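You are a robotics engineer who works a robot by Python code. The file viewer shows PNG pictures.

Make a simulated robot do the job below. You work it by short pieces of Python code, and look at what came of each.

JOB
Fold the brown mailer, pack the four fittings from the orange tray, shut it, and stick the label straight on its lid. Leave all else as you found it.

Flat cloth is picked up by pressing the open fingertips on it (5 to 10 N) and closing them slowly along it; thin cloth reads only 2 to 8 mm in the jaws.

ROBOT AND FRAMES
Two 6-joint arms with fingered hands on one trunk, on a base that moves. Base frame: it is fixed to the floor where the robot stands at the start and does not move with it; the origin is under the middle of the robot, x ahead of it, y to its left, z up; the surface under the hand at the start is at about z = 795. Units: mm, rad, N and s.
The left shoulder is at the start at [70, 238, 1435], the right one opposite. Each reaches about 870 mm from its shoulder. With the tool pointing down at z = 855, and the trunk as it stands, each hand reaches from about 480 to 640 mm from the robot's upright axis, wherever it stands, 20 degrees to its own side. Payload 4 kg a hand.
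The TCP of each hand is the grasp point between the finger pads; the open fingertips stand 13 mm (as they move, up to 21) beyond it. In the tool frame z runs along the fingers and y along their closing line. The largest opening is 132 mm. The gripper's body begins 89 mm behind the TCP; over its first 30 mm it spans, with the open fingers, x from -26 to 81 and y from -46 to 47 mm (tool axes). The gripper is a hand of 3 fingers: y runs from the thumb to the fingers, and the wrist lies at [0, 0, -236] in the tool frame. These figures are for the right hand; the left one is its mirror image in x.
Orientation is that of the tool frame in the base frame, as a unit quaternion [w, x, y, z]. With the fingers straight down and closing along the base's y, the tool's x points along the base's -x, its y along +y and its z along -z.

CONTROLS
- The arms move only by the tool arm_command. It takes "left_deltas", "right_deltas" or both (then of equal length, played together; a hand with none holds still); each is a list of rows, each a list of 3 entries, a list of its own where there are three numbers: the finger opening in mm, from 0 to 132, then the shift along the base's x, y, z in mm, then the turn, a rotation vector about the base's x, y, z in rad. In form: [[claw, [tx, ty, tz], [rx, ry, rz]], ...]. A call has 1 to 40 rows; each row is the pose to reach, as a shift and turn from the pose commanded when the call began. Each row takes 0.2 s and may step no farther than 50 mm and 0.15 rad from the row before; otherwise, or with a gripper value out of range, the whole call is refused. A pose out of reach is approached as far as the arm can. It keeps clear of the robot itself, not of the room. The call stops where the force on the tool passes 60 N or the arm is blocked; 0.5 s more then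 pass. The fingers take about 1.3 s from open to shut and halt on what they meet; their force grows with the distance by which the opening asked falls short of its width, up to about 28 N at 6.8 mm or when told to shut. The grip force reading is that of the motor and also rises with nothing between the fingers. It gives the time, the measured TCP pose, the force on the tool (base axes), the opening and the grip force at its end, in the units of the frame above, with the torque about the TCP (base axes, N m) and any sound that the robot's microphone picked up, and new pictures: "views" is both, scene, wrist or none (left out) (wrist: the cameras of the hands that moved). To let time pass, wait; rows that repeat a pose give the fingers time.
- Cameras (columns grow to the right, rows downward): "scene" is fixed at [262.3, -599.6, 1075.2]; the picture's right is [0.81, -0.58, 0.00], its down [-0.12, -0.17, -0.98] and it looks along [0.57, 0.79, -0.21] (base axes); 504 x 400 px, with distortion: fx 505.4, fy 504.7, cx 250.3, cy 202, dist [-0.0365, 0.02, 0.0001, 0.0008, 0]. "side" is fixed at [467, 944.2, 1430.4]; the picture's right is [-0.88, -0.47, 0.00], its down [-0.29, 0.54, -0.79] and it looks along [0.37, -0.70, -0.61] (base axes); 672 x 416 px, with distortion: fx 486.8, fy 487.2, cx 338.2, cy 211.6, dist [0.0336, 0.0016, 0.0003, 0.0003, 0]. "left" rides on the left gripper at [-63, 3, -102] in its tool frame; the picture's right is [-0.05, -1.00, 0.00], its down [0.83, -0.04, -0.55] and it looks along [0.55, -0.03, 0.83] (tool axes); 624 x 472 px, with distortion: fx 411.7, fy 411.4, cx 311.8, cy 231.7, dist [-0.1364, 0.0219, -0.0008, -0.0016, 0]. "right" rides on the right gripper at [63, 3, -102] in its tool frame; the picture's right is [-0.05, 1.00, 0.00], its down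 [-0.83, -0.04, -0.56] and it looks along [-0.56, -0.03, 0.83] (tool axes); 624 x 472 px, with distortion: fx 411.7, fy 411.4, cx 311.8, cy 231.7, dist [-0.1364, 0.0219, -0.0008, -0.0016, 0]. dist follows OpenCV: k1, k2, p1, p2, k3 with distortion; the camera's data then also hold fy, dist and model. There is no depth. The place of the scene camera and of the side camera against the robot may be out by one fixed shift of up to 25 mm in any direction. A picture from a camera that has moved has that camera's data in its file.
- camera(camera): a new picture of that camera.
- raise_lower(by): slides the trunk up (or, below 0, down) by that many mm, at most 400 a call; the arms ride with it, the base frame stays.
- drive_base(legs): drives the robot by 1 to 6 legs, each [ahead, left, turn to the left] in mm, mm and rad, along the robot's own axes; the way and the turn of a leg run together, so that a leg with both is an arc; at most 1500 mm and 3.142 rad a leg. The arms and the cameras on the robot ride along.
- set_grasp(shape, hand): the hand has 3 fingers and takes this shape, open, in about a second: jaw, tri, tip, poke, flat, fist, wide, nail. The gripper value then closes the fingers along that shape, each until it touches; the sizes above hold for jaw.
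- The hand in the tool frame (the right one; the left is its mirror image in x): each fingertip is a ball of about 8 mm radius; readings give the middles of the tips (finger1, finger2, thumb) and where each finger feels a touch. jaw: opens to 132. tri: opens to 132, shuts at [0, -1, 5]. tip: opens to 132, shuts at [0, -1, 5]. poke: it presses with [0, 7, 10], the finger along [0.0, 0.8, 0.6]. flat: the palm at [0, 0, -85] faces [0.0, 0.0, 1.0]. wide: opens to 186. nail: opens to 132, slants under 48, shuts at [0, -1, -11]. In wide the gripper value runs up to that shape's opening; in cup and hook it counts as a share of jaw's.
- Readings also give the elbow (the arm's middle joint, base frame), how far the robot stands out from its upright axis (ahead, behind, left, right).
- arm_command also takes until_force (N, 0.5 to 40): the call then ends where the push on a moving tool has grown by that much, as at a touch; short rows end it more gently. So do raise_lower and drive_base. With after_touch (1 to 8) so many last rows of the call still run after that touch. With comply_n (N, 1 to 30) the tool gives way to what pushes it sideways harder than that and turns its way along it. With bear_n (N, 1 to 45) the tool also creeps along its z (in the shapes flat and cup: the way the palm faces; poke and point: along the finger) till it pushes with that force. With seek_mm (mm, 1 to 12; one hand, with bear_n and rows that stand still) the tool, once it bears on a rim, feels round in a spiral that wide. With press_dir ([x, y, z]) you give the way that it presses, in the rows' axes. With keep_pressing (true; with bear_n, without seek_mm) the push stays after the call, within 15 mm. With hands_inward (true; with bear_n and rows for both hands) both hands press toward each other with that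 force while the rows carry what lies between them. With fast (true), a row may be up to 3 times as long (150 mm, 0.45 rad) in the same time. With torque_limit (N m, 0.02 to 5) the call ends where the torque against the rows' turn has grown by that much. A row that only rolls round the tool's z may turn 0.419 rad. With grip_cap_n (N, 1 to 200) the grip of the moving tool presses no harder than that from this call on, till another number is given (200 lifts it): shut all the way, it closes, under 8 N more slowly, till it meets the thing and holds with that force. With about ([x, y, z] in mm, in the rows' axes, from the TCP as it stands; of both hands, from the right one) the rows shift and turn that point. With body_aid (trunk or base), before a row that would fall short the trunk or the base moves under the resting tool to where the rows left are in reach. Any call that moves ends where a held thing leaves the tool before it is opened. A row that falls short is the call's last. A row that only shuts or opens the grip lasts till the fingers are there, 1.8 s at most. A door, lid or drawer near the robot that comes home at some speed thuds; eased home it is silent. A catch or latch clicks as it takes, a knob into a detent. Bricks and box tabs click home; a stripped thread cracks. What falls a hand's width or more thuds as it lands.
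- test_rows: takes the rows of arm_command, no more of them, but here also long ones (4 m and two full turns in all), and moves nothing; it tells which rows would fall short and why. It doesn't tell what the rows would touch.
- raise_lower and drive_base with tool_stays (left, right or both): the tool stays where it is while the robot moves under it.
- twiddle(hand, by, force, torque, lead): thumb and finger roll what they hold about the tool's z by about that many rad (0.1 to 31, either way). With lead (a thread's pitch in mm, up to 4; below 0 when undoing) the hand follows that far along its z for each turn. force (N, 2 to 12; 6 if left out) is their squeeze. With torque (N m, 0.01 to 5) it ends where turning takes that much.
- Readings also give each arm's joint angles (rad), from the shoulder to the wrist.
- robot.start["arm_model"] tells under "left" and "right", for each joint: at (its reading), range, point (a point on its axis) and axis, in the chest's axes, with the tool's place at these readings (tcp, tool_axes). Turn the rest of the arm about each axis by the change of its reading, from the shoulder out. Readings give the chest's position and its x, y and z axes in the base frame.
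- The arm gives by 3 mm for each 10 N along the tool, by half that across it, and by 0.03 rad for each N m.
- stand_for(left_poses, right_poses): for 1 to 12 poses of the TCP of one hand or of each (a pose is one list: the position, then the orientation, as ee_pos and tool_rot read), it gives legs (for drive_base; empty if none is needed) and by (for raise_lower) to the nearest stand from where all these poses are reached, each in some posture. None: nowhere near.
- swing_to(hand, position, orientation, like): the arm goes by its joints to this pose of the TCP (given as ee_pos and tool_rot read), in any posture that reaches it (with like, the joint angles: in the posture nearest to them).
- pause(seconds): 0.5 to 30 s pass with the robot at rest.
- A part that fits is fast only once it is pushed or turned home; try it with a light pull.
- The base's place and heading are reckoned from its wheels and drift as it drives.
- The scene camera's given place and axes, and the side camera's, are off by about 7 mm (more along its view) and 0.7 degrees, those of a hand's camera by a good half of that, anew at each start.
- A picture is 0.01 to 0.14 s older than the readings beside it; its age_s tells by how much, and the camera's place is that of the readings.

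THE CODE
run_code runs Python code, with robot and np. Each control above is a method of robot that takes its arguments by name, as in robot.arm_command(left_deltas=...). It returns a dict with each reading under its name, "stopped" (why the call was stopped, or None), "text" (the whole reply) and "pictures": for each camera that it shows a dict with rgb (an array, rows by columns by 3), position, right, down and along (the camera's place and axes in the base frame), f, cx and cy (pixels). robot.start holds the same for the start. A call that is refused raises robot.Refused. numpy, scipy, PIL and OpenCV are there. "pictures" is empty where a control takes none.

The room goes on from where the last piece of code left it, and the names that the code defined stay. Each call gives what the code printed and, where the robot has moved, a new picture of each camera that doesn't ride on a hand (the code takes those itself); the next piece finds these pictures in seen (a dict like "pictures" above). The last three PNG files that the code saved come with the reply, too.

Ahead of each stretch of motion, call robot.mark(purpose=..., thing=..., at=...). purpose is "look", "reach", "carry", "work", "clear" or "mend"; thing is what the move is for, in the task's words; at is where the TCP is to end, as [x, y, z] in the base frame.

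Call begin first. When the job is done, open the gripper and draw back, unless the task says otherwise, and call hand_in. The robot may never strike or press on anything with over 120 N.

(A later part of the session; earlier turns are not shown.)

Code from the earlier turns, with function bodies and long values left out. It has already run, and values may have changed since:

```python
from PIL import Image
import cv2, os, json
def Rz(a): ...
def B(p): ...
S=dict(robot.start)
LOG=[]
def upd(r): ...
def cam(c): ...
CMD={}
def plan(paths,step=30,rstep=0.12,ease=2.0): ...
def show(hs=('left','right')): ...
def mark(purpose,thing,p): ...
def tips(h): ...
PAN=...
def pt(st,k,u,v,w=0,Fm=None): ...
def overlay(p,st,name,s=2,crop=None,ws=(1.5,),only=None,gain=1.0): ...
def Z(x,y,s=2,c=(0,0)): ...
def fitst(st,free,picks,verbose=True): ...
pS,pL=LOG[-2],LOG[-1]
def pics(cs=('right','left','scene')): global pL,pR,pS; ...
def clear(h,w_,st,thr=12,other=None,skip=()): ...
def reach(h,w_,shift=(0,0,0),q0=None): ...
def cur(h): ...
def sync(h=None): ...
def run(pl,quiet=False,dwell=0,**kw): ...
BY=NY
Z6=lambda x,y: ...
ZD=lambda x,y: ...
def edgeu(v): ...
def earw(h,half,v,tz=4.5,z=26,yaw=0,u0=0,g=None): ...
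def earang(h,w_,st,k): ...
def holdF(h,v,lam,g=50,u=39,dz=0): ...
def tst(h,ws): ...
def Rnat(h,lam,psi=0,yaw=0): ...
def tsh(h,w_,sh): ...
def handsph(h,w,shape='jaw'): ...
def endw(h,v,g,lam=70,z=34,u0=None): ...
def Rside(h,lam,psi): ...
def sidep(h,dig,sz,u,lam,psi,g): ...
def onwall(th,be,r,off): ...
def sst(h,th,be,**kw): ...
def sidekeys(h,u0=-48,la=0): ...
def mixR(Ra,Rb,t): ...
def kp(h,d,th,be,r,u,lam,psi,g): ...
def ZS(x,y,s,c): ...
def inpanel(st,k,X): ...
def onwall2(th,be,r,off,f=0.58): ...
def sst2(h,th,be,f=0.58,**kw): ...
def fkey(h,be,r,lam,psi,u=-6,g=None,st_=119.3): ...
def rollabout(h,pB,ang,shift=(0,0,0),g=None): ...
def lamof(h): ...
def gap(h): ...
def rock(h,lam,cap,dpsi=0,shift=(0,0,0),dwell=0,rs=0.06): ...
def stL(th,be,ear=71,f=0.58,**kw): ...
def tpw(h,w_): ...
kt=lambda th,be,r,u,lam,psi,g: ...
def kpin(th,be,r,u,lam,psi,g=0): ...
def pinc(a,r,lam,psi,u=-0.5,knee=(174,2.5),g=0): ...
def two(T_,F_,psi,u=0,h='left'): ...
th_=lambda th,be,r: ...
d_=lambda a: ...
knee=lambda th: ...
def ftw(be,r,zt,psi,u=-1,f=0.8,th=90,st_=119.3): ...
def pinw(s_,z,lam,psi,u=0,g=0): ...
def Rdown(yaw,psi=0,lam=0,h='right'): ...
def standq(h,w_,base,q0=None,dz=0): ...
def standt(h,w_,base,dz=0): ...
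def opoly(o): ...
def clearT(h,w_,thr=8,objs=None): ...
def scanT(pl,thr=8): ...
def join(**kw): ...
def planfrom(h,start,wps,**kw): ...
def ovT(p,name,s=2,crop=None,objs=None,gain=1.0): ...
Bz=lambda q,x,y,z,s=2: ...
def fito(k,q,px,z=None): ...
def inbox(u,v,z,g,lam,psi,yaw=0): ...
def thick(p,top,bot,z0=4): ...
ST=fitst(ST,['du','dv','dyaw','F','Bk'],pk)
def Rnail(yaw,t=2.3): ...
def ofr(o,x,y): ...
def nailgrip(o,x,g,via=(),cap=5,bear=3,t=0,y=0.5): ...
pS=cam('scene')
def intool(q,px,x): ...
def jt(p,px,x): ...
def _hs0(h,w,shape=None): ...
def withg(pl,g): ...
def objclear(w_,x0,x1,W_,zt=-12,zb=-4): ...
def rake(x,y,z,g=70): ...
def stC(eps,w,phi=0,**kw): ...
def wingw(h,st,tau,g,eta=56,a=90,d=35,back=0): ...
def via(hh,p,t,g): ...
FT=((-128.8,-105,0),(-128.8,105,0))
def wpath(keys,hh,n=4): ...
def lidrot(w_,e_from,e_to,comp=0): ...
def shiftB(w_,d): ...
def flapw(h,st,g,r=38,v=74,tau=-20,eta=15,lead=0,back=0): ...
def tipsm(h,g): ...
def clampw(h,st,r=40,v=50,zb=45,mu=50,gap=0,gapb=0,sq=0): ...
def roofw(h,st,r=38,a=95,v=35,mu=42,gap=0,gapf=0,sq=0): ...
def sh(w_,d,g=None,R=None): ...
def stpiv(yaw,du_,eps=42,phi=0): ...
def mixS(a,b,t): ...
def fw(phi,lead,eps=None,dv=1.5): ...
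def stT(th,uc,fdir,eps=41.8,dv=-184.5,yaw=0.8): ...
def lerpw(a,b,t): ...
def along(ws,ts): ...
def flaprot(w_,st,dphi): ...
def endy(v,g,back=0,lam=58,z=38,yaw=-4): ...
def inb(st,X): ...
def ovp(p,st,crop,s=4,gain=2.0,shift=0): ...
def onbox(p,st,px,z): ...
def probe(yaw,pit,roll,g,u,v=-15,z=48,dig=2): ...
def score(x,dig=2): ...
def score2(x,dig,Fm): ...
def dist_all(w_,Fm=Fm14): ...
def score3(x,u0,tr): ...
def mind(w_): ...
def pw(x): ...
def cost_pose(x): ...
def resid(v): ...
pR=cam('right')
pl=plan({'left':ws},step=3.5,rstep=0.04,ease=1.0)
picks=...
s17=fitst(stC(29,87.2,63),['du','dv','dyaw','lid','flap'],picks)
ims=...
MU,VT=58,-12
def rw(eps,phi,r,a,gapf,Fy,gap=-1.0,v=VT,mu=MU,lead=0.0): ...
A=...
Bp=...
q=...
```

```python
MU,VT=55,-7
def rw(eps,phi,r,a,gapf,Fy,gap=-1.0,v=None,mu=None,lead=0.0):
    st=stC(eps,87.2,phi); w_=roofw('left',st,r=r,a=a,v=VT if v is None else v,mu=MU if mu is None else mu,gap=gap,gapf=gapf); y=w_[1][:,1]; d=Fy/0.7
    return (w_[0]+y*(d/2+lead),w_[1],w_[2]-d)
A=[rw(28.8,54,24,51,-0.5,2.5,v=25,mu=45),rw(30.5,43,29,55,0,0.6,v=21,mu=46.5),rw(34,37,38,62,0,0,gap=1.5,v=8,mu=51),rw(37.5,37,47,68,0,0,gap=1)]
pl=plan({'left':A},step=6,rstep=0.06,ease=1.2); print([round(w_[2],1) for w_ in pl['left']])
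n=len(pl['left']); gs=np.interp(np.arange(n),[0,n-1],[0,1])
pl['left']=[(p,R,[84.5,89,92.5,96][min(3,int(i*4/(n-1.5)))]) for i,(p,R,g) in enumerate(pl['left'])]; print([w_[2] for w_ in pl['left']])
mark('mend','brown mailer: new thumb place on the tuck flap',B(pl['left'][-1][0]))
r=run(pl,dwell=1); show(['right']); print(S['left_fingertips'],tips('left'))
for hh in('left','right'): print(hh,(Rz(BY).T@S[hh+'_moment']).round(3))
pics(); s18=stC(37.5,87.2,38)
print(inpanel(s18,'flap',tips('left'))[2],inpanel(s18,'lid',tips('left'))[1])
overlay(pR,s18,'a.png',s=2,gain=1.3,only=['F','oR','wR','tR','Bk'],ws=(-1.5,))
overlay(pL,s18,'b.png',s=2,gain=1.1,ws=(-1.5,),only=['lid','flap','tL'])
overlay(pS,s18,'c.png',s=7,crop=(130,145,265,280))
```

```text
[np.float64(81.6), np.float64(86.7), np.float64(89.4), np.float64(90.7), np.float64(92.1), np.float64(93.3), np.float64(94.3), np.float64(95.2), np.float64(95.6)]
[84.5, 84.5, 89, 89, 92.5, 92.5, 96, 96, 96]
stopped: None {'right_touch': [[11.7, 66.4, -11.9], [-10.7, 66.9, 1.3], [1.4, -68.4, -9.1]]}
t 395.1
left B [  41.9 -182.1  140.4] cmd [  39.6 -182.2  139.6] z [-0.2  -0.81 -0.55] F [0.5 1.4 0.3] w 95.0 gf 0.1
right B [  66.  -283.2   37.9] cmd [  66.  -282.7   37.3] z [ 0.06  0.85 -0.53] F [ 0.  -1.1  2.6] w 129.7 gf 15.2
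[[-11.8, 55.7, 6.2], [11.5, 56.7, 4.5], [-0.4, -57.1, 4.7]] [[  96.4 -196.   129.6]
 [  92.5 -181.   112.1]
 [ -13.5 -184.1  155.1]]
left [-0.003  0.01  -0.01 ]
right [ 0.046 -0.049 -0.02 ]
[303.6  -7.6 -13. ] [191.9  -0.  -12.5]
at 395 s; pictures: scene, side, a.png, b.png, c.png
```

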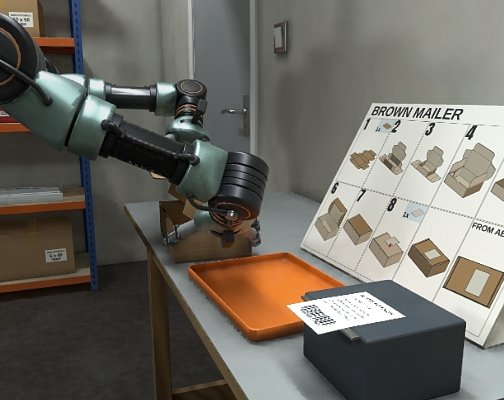

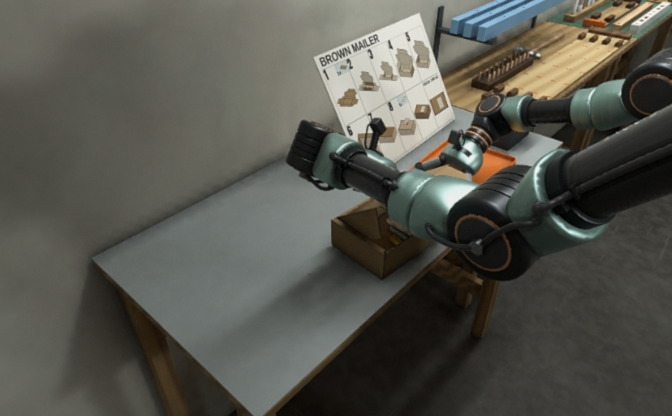

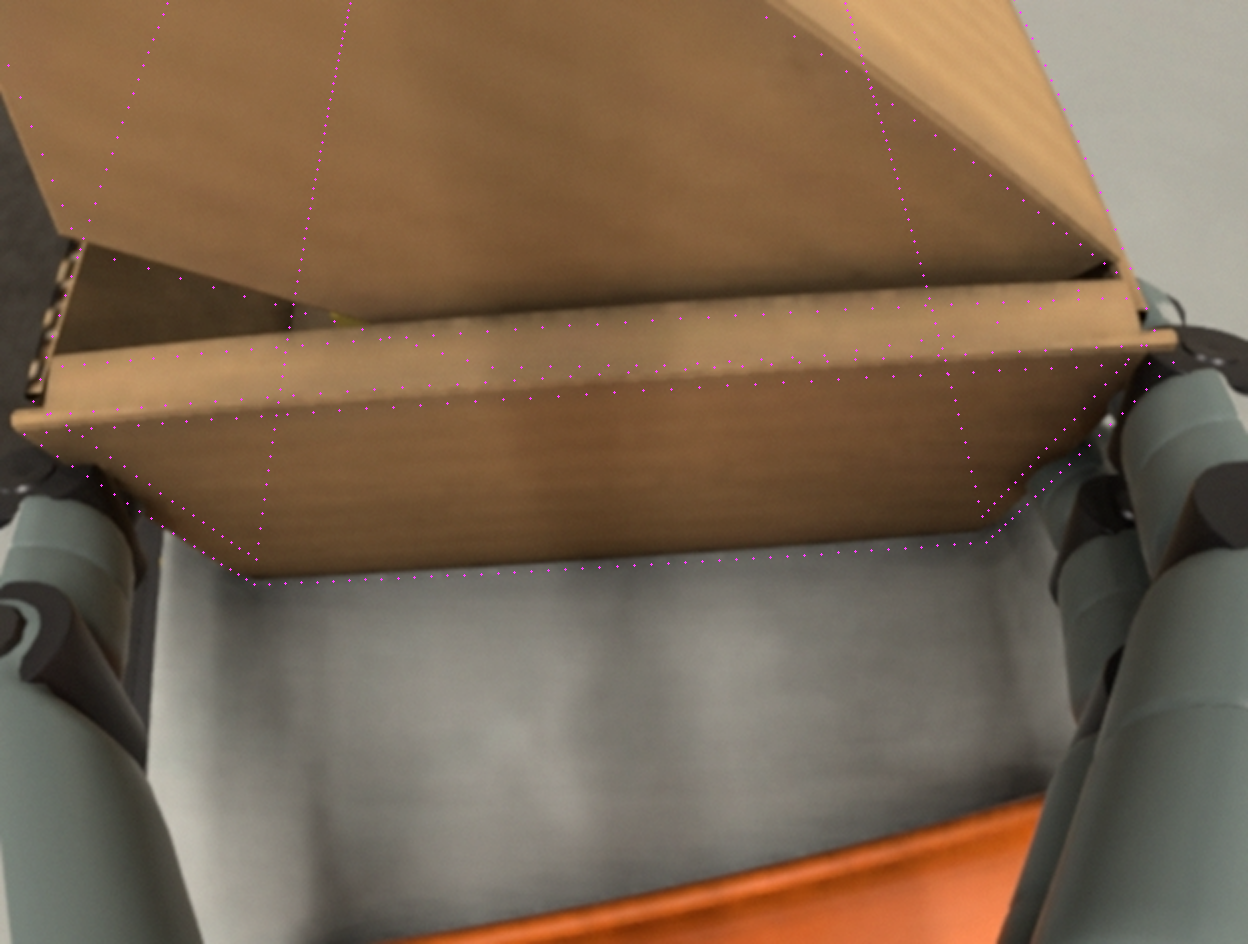

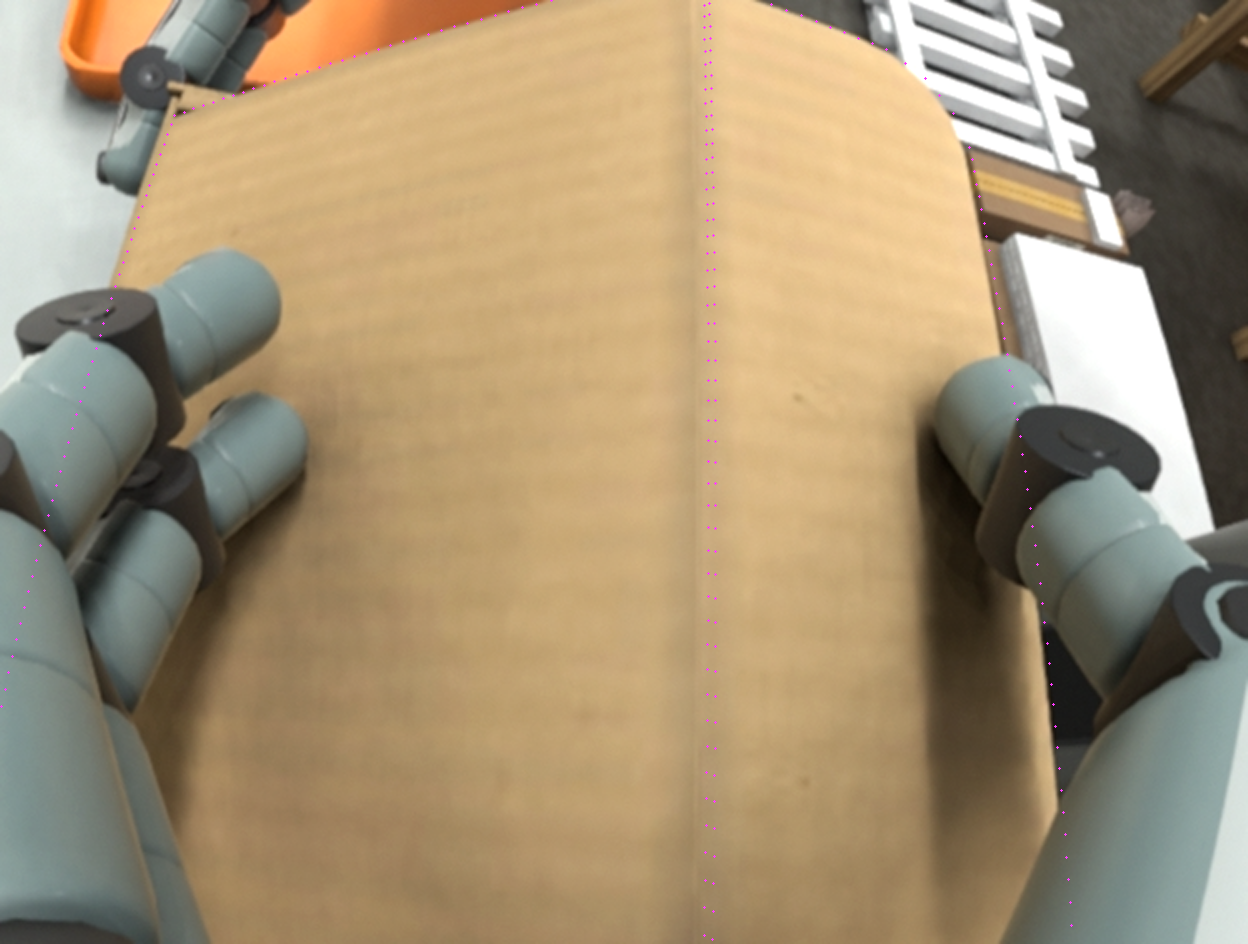

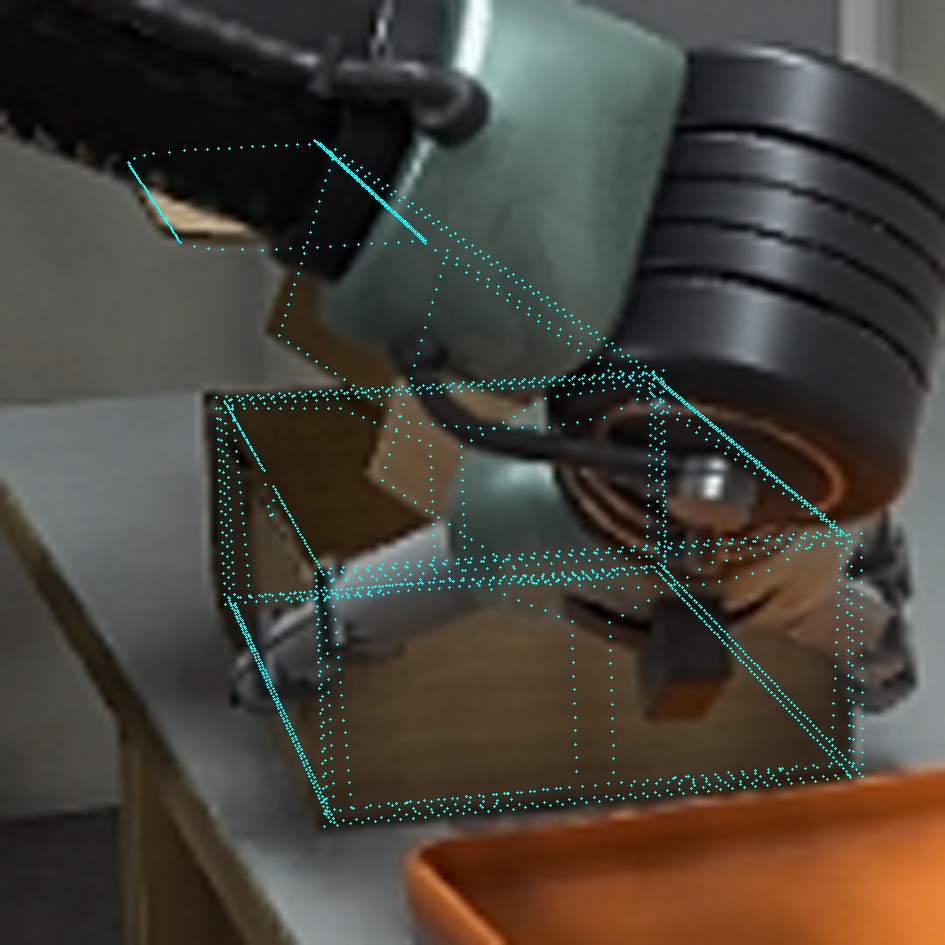

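```python
Bp=[(37.7,40,46.5,68,3,0.3),(37.2,50,46,70,5,1.3),(36.3,65,44.5,72,5,3.3),(35.5,80,43,74,5,4.4)]
ws=[rw(*k,lead=0.9*k[5]) for k in Bp]
pl=plan({'left':ws},step=5,rstep=0.07,ease=1.0); print([round(w_[2],1) for w_ in pl['left']])
def gsteps(seq,g0):
    out=[];g_=g0
    for i,(p,R,g) in enumerate(seq):
        if abs(g-g_)>=3.0 or (i==len(seq)-1 and abs(g-g_)>1.5): g_=g if abs(g-g_)>=3 else g_+np.sign(g-g_)*3.05
        out.append((p,R,float(g_)))
    return out
pl['left']=gsteps(pl['left'],96); print([round(w_[2],1) for w_ in pl['left']])
mark('work','brown mailer: fold the tuck flap',B(pl['left'][-1][0]))
r=run(pl,dwell=1); show(['right']); print(S['left_fingertips'],tips('left'))
for hh in('left','right'): print(hh,(Rz(BY).T@S[hh+'_moment']).round(3))
pics(); s19=stC(35.5,87.2,80)
print(inpanel(s19,'flap',tips('left'))[2],inpanel(s19,'lid',tips('left'))[1])
overlay(pR,s19,'a.png',s=2,gain=1.3,only=['F','oR','wR','tR','Bk'],ws=(-1.5,))
overlay(pL,s19,'b.png',s=2,gain=1.1,ws=(-1.5,),only=['lid','flap','tL'])
overlay(pS,s19,'c.png',s=7,crop=(130,145,265,280))
```

```text
[np.float64(95.3), np.float64(93.0), np.float64(89.9), np.float64(85.0), np.float64(80.1), np.float64(75.1), np.float64(72.6)]
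[96.0, 93.0, 89.9, 85.0, 80.1, 75.1, 72.0]
stopped: None {'left_touch': [None, None, [4.2, -44.8, 6.5]], 'right_touch': [[11.9, 67.2, -12.4], [-10.4, 67.6, 1.9], [0.9, -68.2, -9.1]]}
t 397.1
left B [  44.1 -182.   122.2] cmd [  46.6 -182.5  123.2] z [ 0.02 -0.82 -0.57] F [-3.   0.4  3.1] w 78.2 gf 5.3
right B [  66.2 -283.    38. ] cmd [  65.9 -283.1   37.9] z [ 0.06  0.85 -0.53] F [1.7 0.2 0.6] w 129.4 gf 15.2
[[-12.2, 47.4, 6.0], [12.2, 44.2, 6.4], [0.8, -49.2, 4.2]] [[  90.2 -195.9  133. ]
 [  89.4 -182.3  112.5]
 [  -4.7 -182.9  114.8]]
left [ 0.024  0.164 -0.07 ]
right [ 0.022 -0.004 -0.14 ]
[299.3  -6.   -6.9] [194.1  -1.4 -13.2]
at 398 s; pictures: scene, side, a.png, b.png, c.png
```

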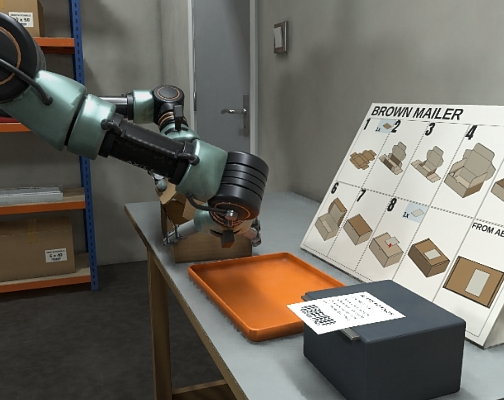

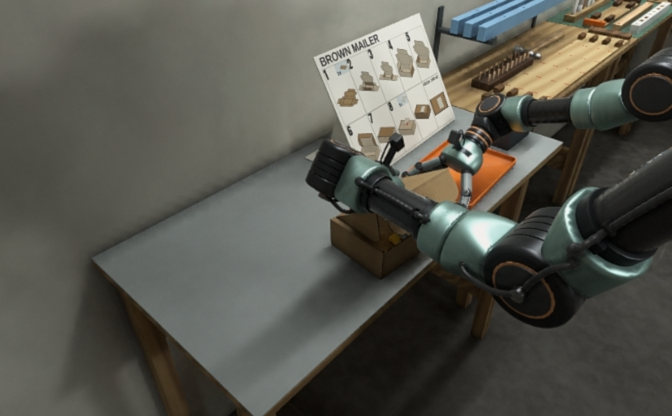

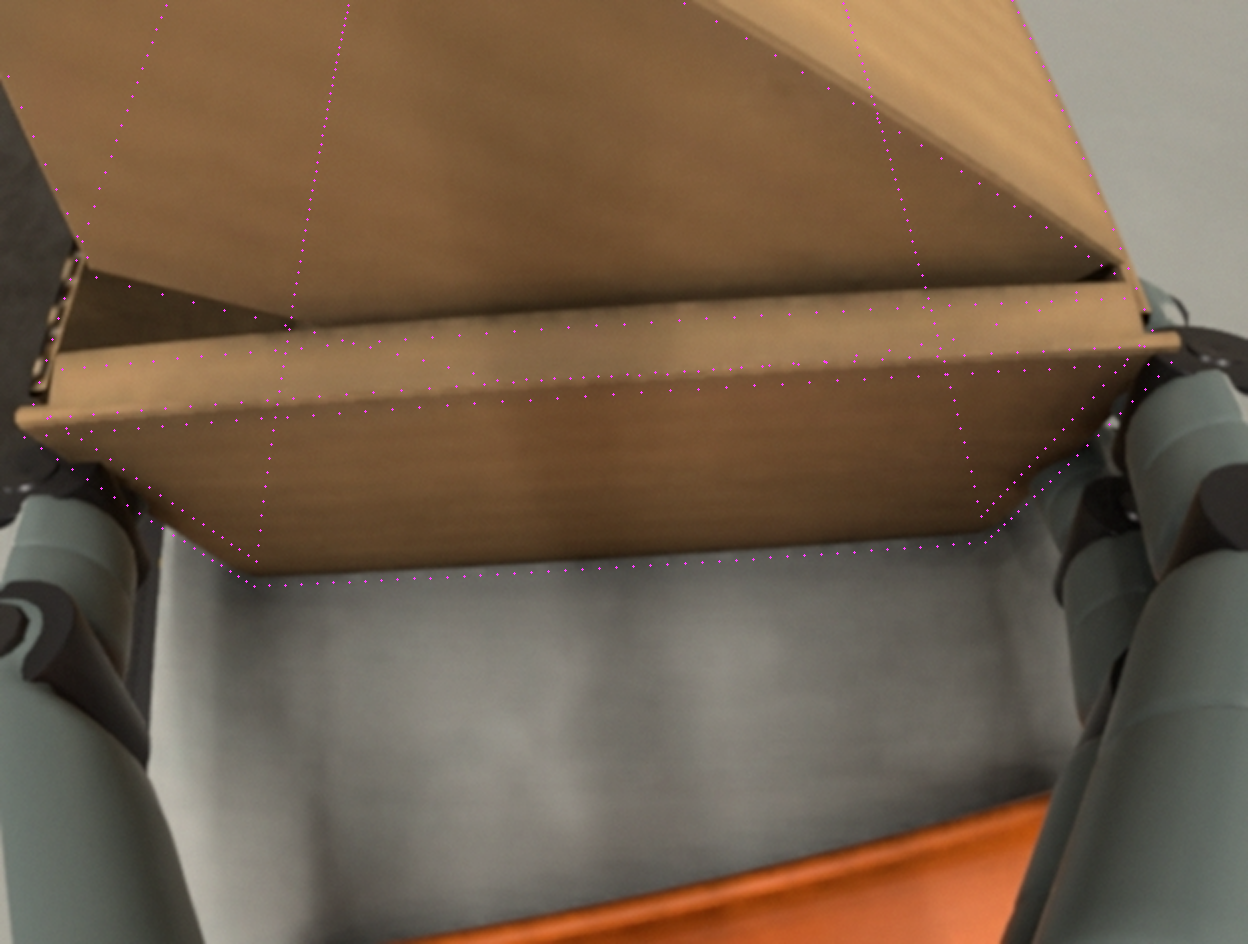

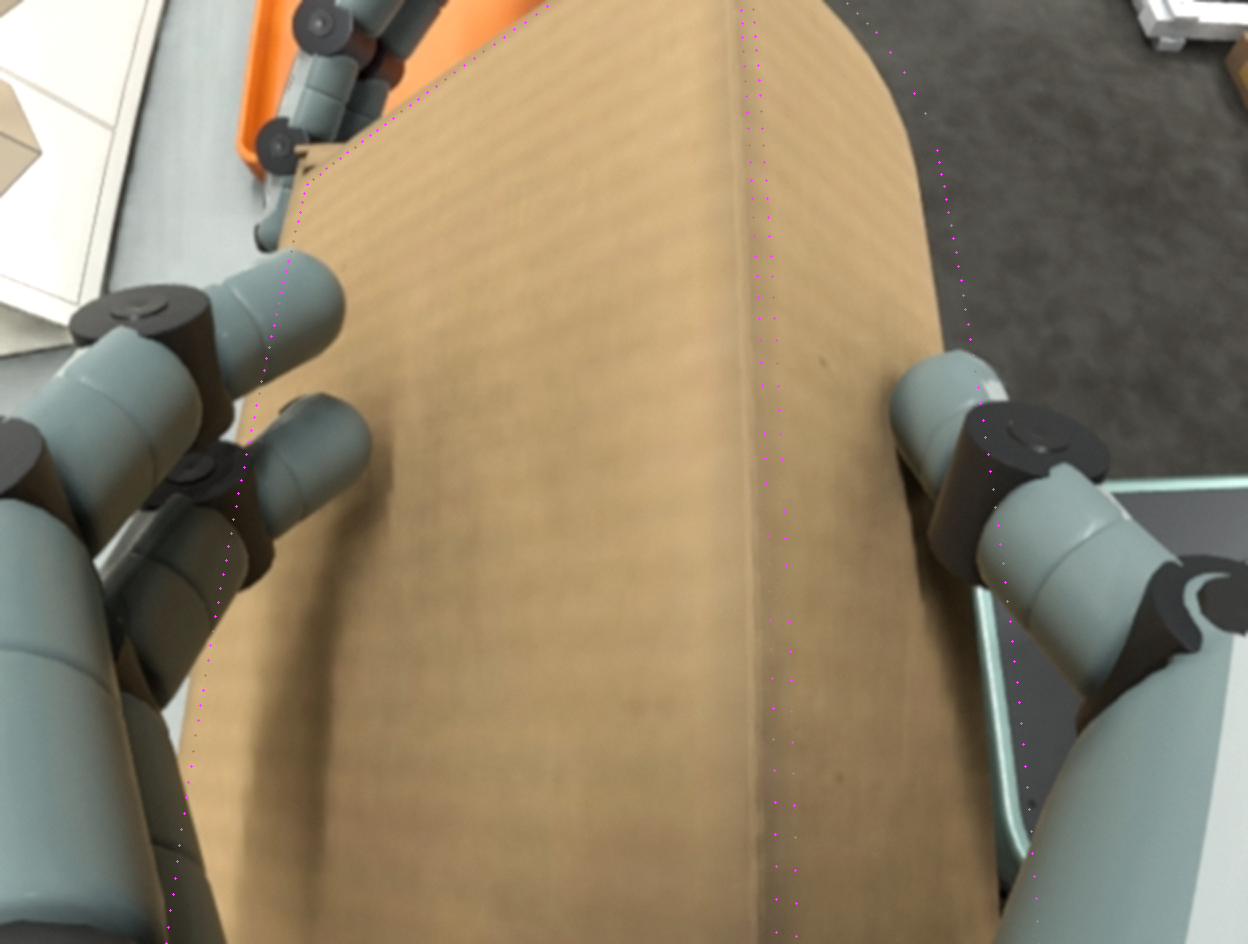

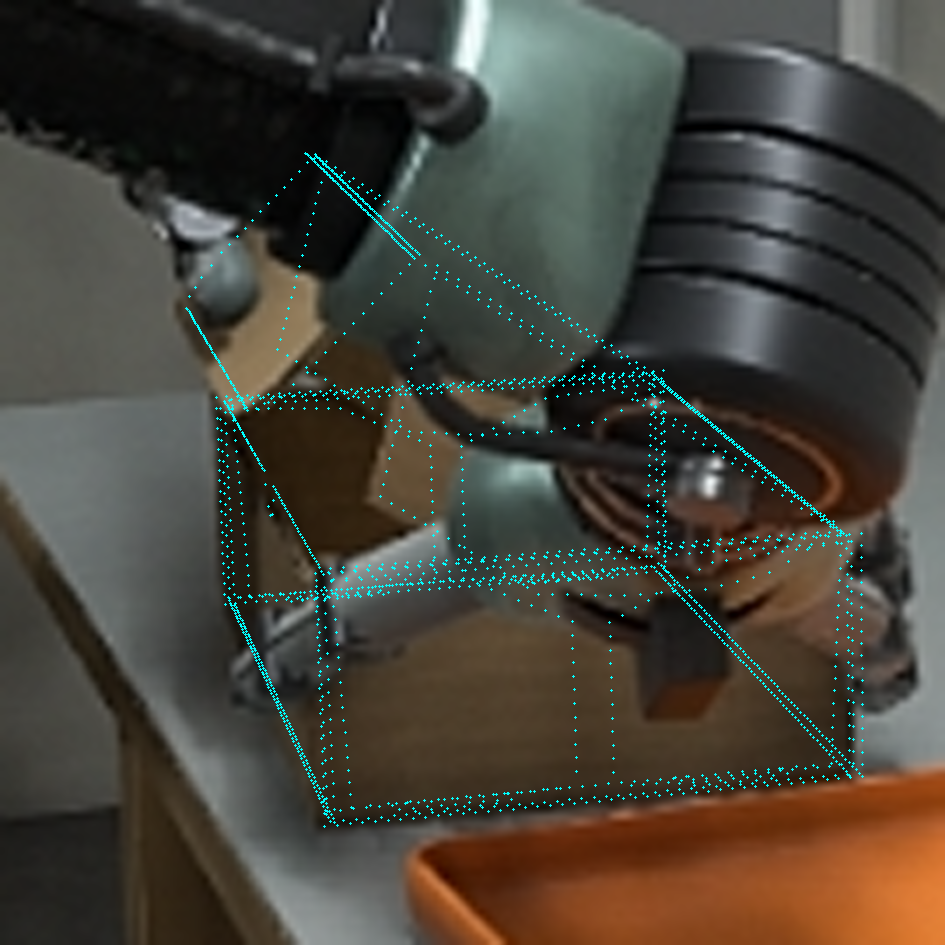

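```python
Bp=[(34.5,88,42,75,4,4.4),(33,97,41,76,3,4.4),(31,106,40,77,1,4.4)]
ws=[rw(*k,lead=0.9*k[5]) for k in Bp]
pl=plan({'left':ws},step=4.5,rstep=0.06,ease=1.0)
pl['left']=gsteps(pl['left'],CMD['left'][2]); print([round(w_[2],1) for w_ in pl['left']])
print(clear('left',pl['left'][-1],stC(31,87.2,106),10,cur('right')))
mark('work','brown mailer: fold the tuck flap',B(pl['left'][-1][0]))
r=run(pl,dwell=1); show(['right']); print(S['left_fingertips'],tips('left'))
for hh in('left','right'): print(hh,(Rz(BY).T@S[hh+'_moment']).round(3))
pics(); s20=stC(31,87.2,107); pD=cam('side')
print(inpanel(s20,'flap',tips('left'))[2],inpanel(s20,'lid',tips('left'))[1])
overlay(pR,s20,'a.png',s=2,gain=1.3,only=['F','oR','wR','tR','Bk','flap'],ws=(-1.5,))
overlay(pL,s20,'b.png',s=2,gain=1.1,ws=(-1.5,),only=['lid','flap','F'])
overlay(pS,s20,'c.png',s=7,crop=(130,145,265,280),gain=1.4,only=['flap','F','lid'],ws=(-1.5,))
```

```text
[72.0, 66.2, 61.7, 56.6, 53.5]
{'lid': (4, 'f2_0tip'), 'flap': (-9, 'th_0tip')}
stopped: None {'left_touch': [None, None, [2.8, -36.2, 5.9]], 'right_touch': [[12.6, 67.5, -12.5], [-10.9, 67.5, 2.6], [1.4, -67.3, -6.3]]}
t 399.5
left B [  46.5 -183.1  111.7] cmd [  47.  -182.5  110.6] z [ 0.14 -0.83 -0.55] F [-5.   1.2  2.4] w 63.7 gf 10.3
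right B [  67.6 -282.5   39.5] cmd [  67.2 -282.2   39.1] z [ 0.06  0.85 -0.53] F [ 2.4 -0.8  1.6] w 130.8 gf 15.8
[[-12.5, 40.1, 5.5], [11.5, 38.6, 4.8], [0.0, -41.6, 3.7]] [[  81.9 -196.5  130.8]
 [  87.1 -182.4  112. ]
 [   7.5 -184.2   96.8]]
left [ 0.064  0.134 -0.03 ]
right [ 0.037 -0.02  -0.32 ]
[294.5  -6.8  -7.9] [194.6  -1.6 -16.7]
at 400 s; pictures: scene, side, a.png, b.png, c.png
```

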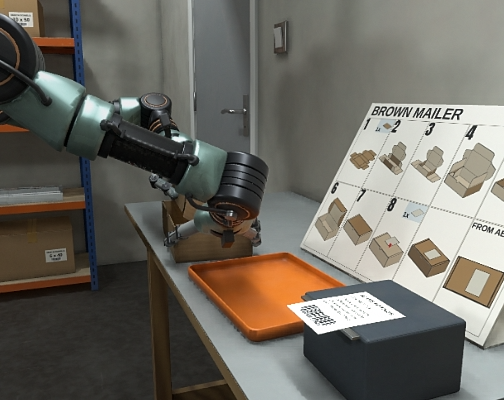

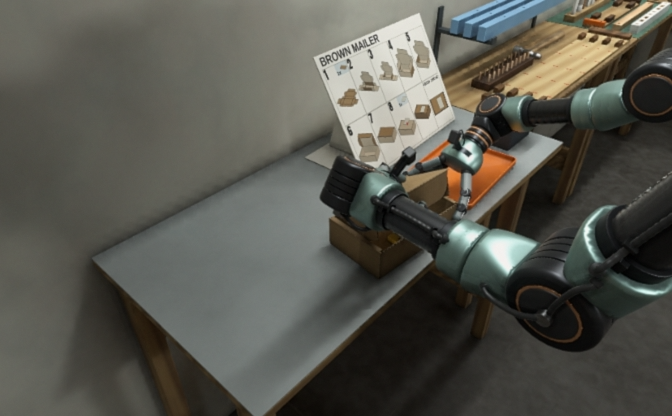

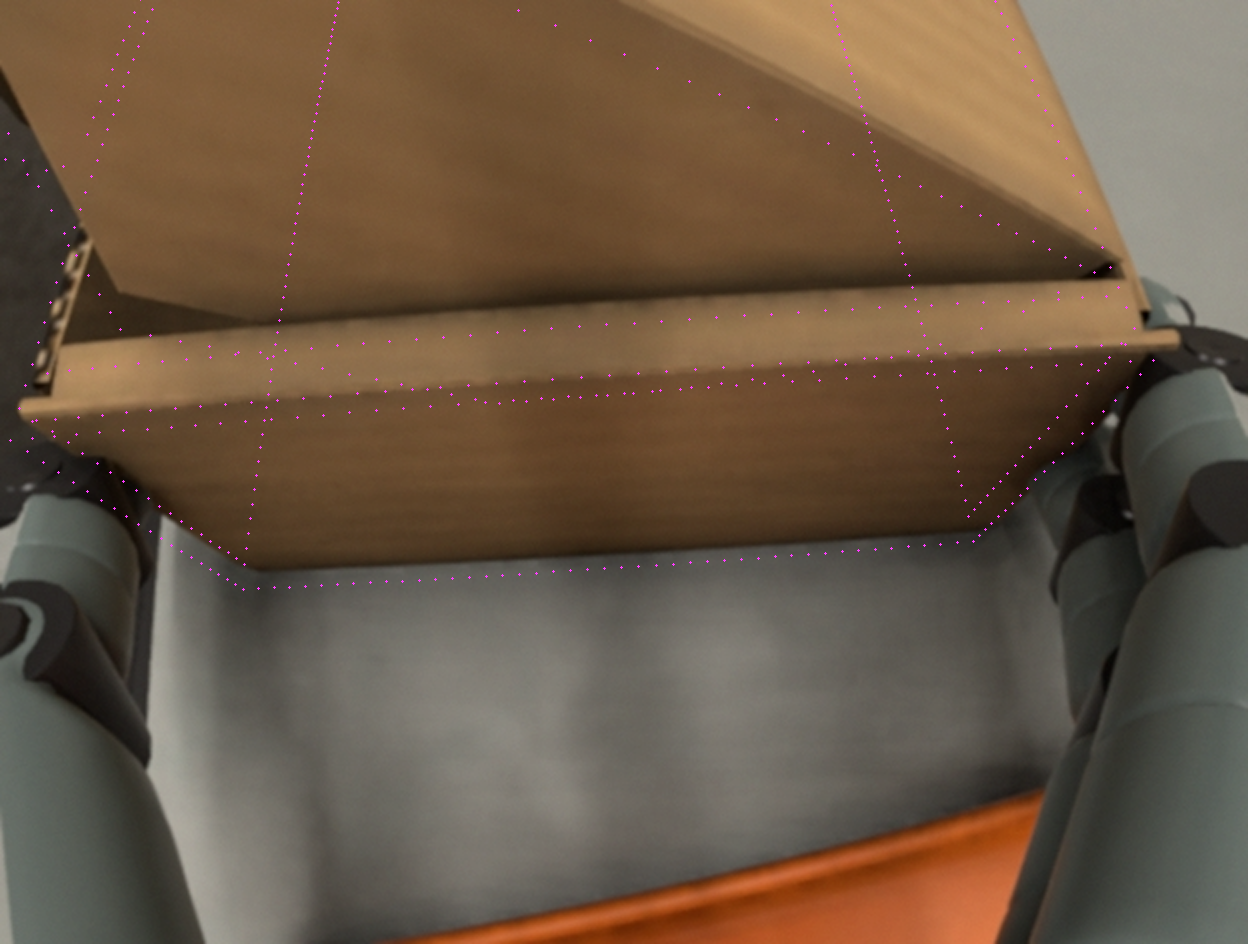

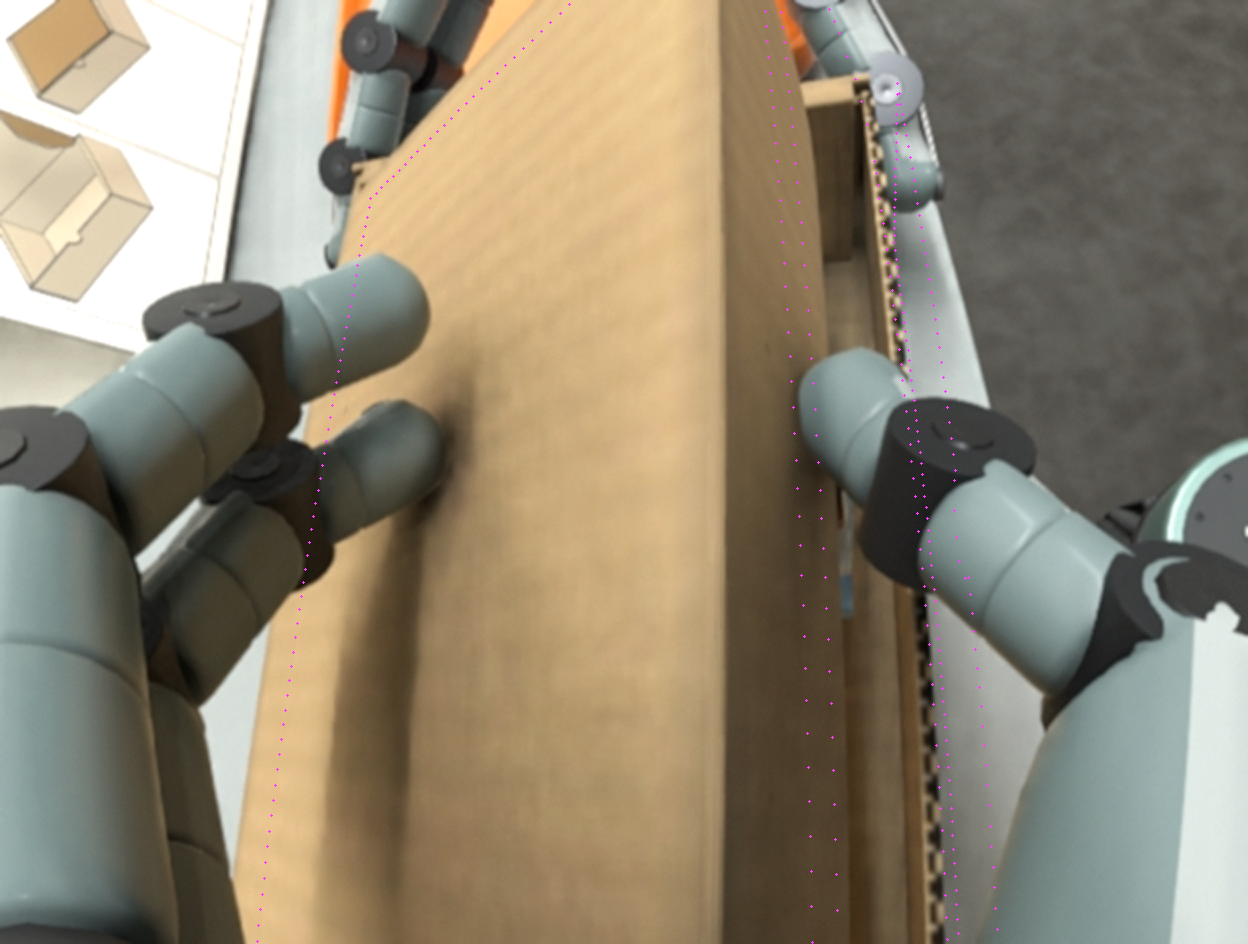

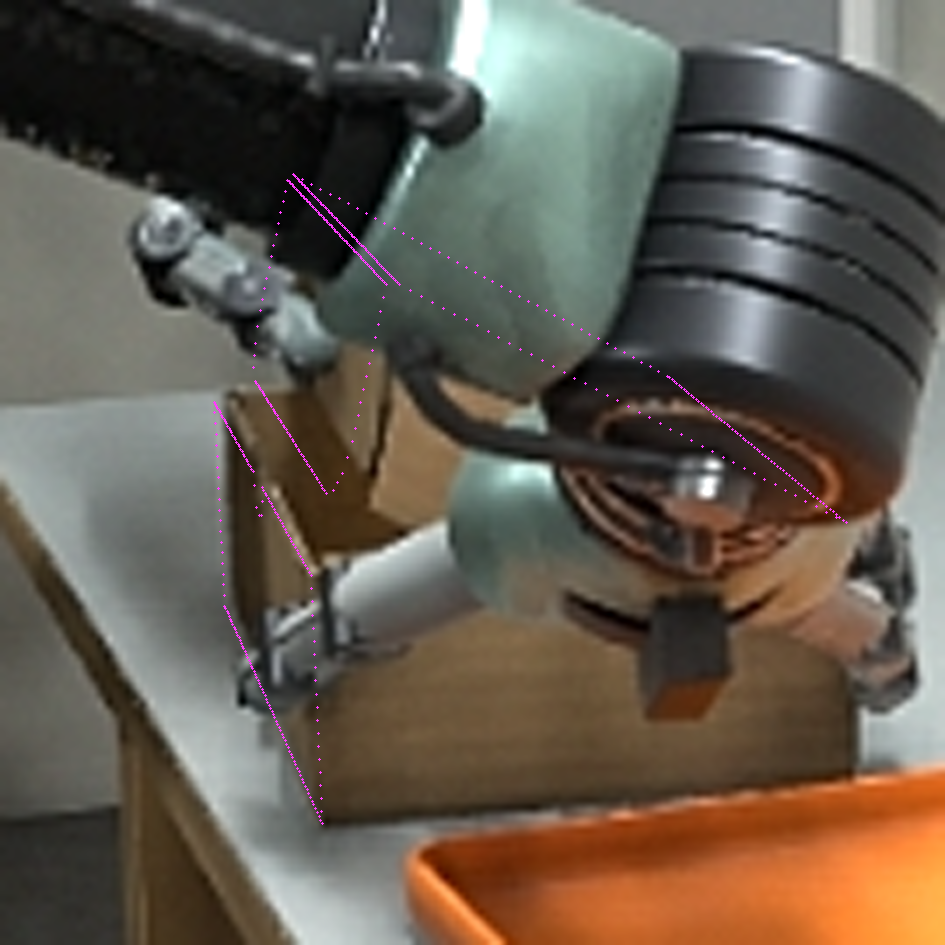

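```python
TIP=((314.5,-73,-1.5),(314.5,73,-1.5)); RID=((258,-92,-1.5),(258,92,-1.5)); HIN=((128.8,-97.5,-1.5),(128.8,97.5,-1.5))
picks=[(pR,'wR',(232.8,-150.8,-1.5),Z(118,291)),(pR,'wR',((140,-96.5,-1.5),(250,-96.5,-1.5)),Z(635,6)),
(pL,'flap',TIP,Z(825,300)),(pL,'flap',TIP,Z(849,880)),(pL,'flap',RID,Z(720,30)),(pL,'flap',RID,Z(723,880)),(pL,'lid',HIN,Z(345,235)),(pL,'lid',HIN,Z(237,880)),
(pL,'F',FT,Z(870,110)),(pL,'F',FT,Z(897,330)),(pL,'F',FT,Z(935,900)),
(pR,'oR',(67.7,-109,-1.5),Z(984,530)),(pR,'oR',(-67.7,-109,-1.5),Z(256,571)),(pR,'oR',(-67.7,-172.2,-1.5),Z(18,414))]
s21=fitst(stC(34.5,87.2,108),['du','dv','dyaw','lid','flap'],picks); print(89.5-s21['lid'])
print(inpanel(s21,'flap',tips('left'))[2],inpanel(s21,'lid',tips('left'))[1],inb(s21,tips('left')[2]))
print(inb(s21,pt(s21,'flap',314.5,0,0)))
for eps,phi in ((30,108),(27,108),(25,107),(23,106),(21,105),(19,104)):
    s=dict(s21,lid=89.5-eps,flap=phi); print(eps,phi,inb(s,pt(s,'flap',314.5,0,-1.5)),[inb(s,pt(s,'flap',258+r_,0,-9.5)) for r_ in (42,36)])
```

```text
{'du': 74.6, 'dv': -179.3, 'dyaw': -4.2, 'lid': 56.3, 'flap': 113.8} res [ 3.8 -2.6 -0.7  2.7 -1.3  5.2 -0.   4.  -1.8  5.9  4.4  1.1  0.4  7.9
 -0.3  0.9  6.7  1.1]
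33.17462190835142
[299.2  -9.7 -17.9] [199.7  -2.2 -11.2] [-66.6  -9.7  95.3]
[-51.4   0.   77.3]
30 108 [-59.1  -0.   71.9] [array([-64. ,  -0. ,  87.8]), array([-62.7,  -0. ,  93.7])]
27 108 [-59.5   0.   65.4] [array([-65.1,   0. ,  81. ]), array([-64.2,   0. ,  86.9])]
25 107 [-60.5   0.   61.2] [array([-66.4,   0. ,  76.6]), array([-65.6,   0. ,  82.6])]
23 106 [-61.3   0.   56.9] [array([-67.5,   0. ,  72.3]), array([-66.8,   0. ,  78.2])]
21 105 [-62.1   0.   52.6] [array([-68.5,  -0. ,  67.8]), array([-67.9,   0. ,  73.8])]
19 104 [-62.6   0.   48.2] [array([-69.3,   0. ,  63.3]), array([-68.8,   0. ,  69.3])]
at 400 s; pictures: none, as the robot has not moved
```

```python
r=upd(robot.pause(seconds=0.5)); sync(); show(); print(r.get('left_touch'),r.get('right_touch'),S['left_fingertips'],(Rz(BY).T@r['left_mean force']).round(1))
pics()
picks=[(pR,'wR',(232.8,-150.8,-1.5),Z(118,291)),(pR,'wR',((140,-96.5,-1.5),(250,-96.5,-1.5)),Z(635,6)),
(pL,'flap',TIP,Z(825,300)),(pL,'flap',TIP,Z(849,880)),(pL,'flap',RID,Z(720,30)),(pL,'flap',RID,Z(723,880)),(pL,'lid',HIN,Z(345,235)),(pL,'lid',HIN,Z(237,880)),
(pL,'F',FT,Z(870,110)),(pL,'F',FT,Z(897,330)),(pL,'F',FT,Z(935,900)),
(pR,'oR',(67.7,-109,-1.5),Z(984,530)),(pR,'oR',(-67.7,-109,-1.5),Z(256,571)),(pR,'oR',(-67.7,-172.2,-1.5),Z(18,414))]
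s22=fitst(s21,['du','dv','dyaw','lid','flap','pitch','dz'],picks); print(89.5-s22['lid'])
print(inpanel(s22,'flap',tips('left'))[2],inpanel(s22,'lid',tips('left'))[1],inb(s22,tips('left')[2]),inb(s22,pt(s22,'flap',314.5,0,0)))
overlay(pL,s22,'b.png',s=2,gain=1.1,ws=(-1.5,),only=['lid','flap','F'])
overlay(pS,s22,'c.png',s=7,crop=(130,145,265,280),gain=1.4,only=['flap','F','lid','oR'],ws=(-1.5,))
```

```text
left B [  47.2 -182.2  110.5] cmd [  47.4 -182.3  110.2] z [ 0.14 -0.82 -0.55] F [-1.2 -0.1  1.7] w 54.0 gf 10.5
right B [  67.6 -282.4   39.4] cmd [  67.2 -282.1   39. ] z [ 0.06  0.85 -0.53] F [ 2.2 -0.9  1.9] w 130.9 gf 15.7
[None, [14.8, 27.9, 8.0], [3.3, -32.2, 7.0]] [[10.9, 66.8, -11.9], [-12.0, 66.4, 2.5], [1.2, -68.0, -6.7]] [[-12.9, 31.8, 4.5], [12.3, 33.8, 5.0], [-0.4, -38.3, 3.7]] [-2.6  0.6  1.3]
{'du': 74.2, 'dv': -180.5, 'dyaw': -3.8, 'lid': 57.6, 'flap': 114.1, 'pitch': 1.4, 'dz': 2.2} res [ 7.3  0.2 -6.1  1.8 -1.1  3.6 -0.6  5.   0.1  6.1  5.2  3.2  2.7  9.6
 -4.6  2.4  1.  -0.6]
31.890572485523798
[299.4  -7.6 -15.6] [201.8   0.4  -5.1] [-64.7  -7.6  91.6] [-51.4  -0.   74.6]
at 401 s; pictures: scene, side, b.png, c.png
```

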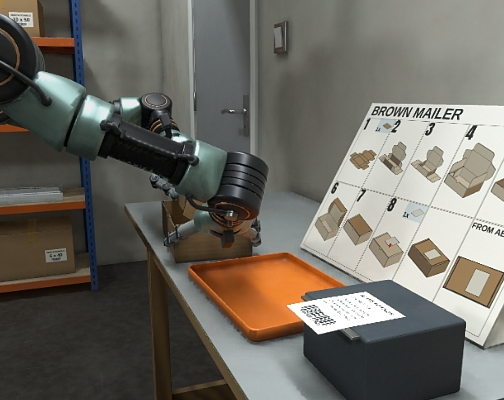

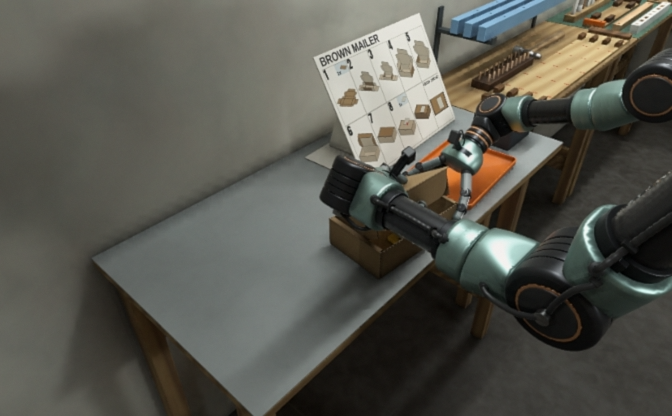

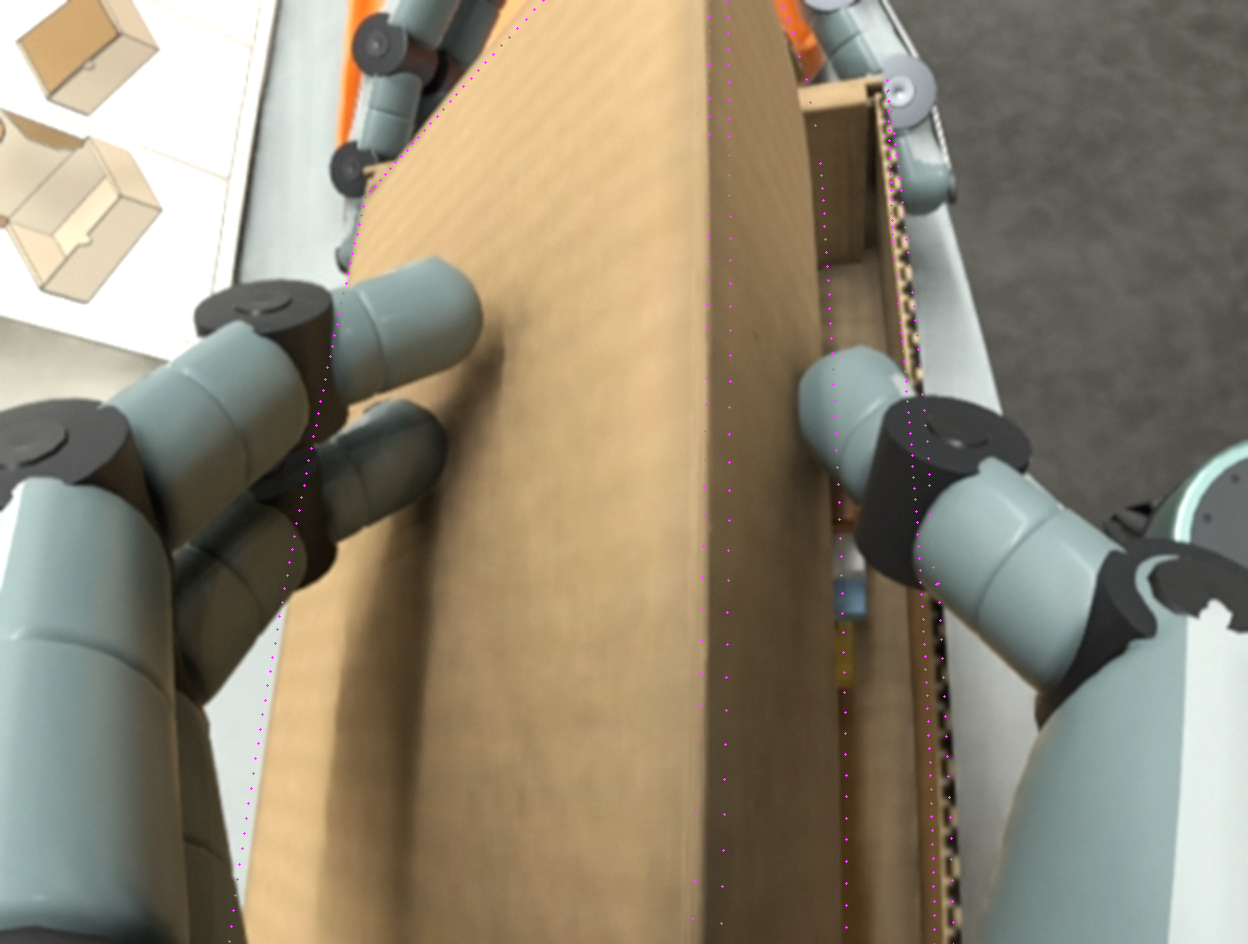

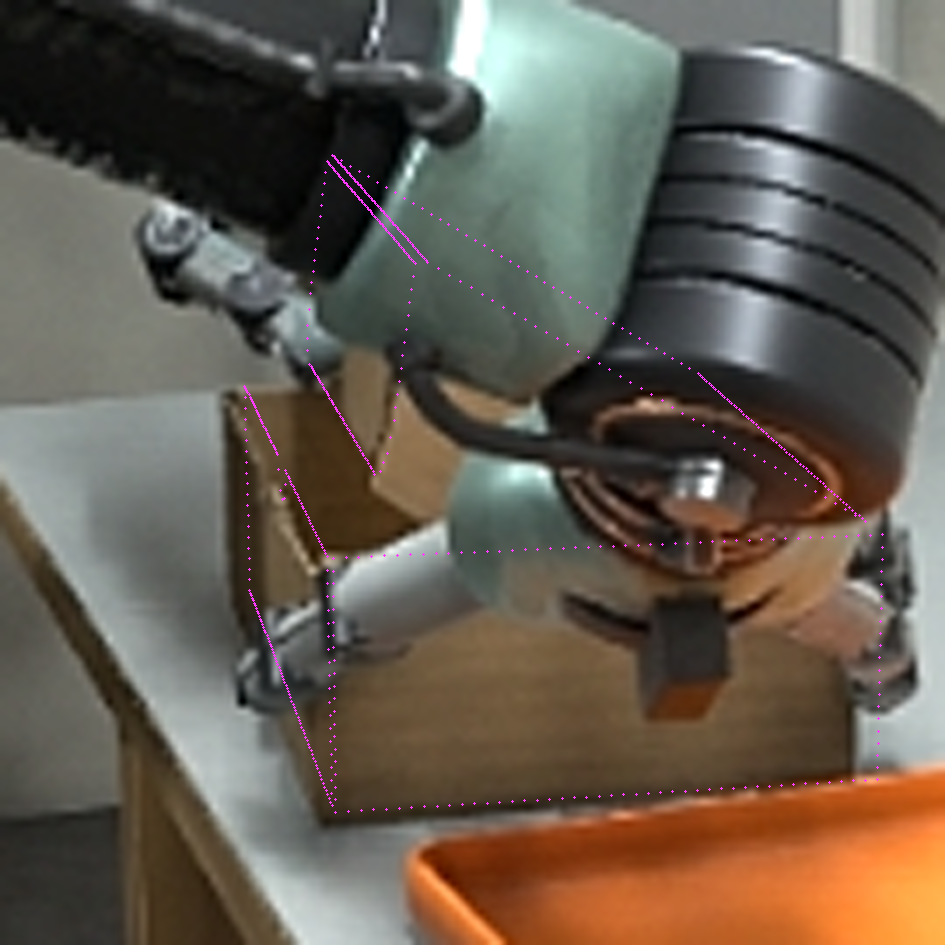

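```python
ST.update(du=72.0,dv=-180.0,dyaw=-3.6)
pics(); pD=cam('side')
show(); print(tips('left')); print(tips('right'))
st=stC(33.5,87.2,114)
overlay(pS,st,'a.png',s=4,crop=(0,130,260,330),only=('lid','flap','F'))
Image.fromarray(pL['rgb']).resize((1248,944),Image.BICUBIC).save('b.png')
Image.fromarray(pR['rgb']).resize((1248,944),Image.BICUBIC).save('c.png')
print(list(PAN))
```

```text
left B [  47.2 -182.2  110.5] cmd [  47.4 -182.3  110.2] z [ 0.14 -0.82 -0.55] F [-1.2 -0.1  1.7] w 54.0 gf 10.5
right B [  67.6 -282.4   39.4] cmd [  67.2 -282.1   39. ] z [ 0.06  0.85 -0.53] F [ 2.2 -0.9  1.9] w 130.9 gf 15.7
[[  74.5 -194.4  128. ]
 [  83.4 -180.7  108.7]
 [  11.3 -183.9   96.9]]
[[ 144.1 -278.6   47.9]
 [ 139.7 -289.5   26.1]
 [  -8.  -274.5   38. ]]
['floor', 'F', 'Bk', 'lid', 'flap', 'eBL', 'eFL', 'wL', 'oL', 'tL', 'iL', 'eBR', 'eFR', 'wR', 'oR', 'tR', 'iR']
at 401 s; pictures: a.png, b.png, c.png
```

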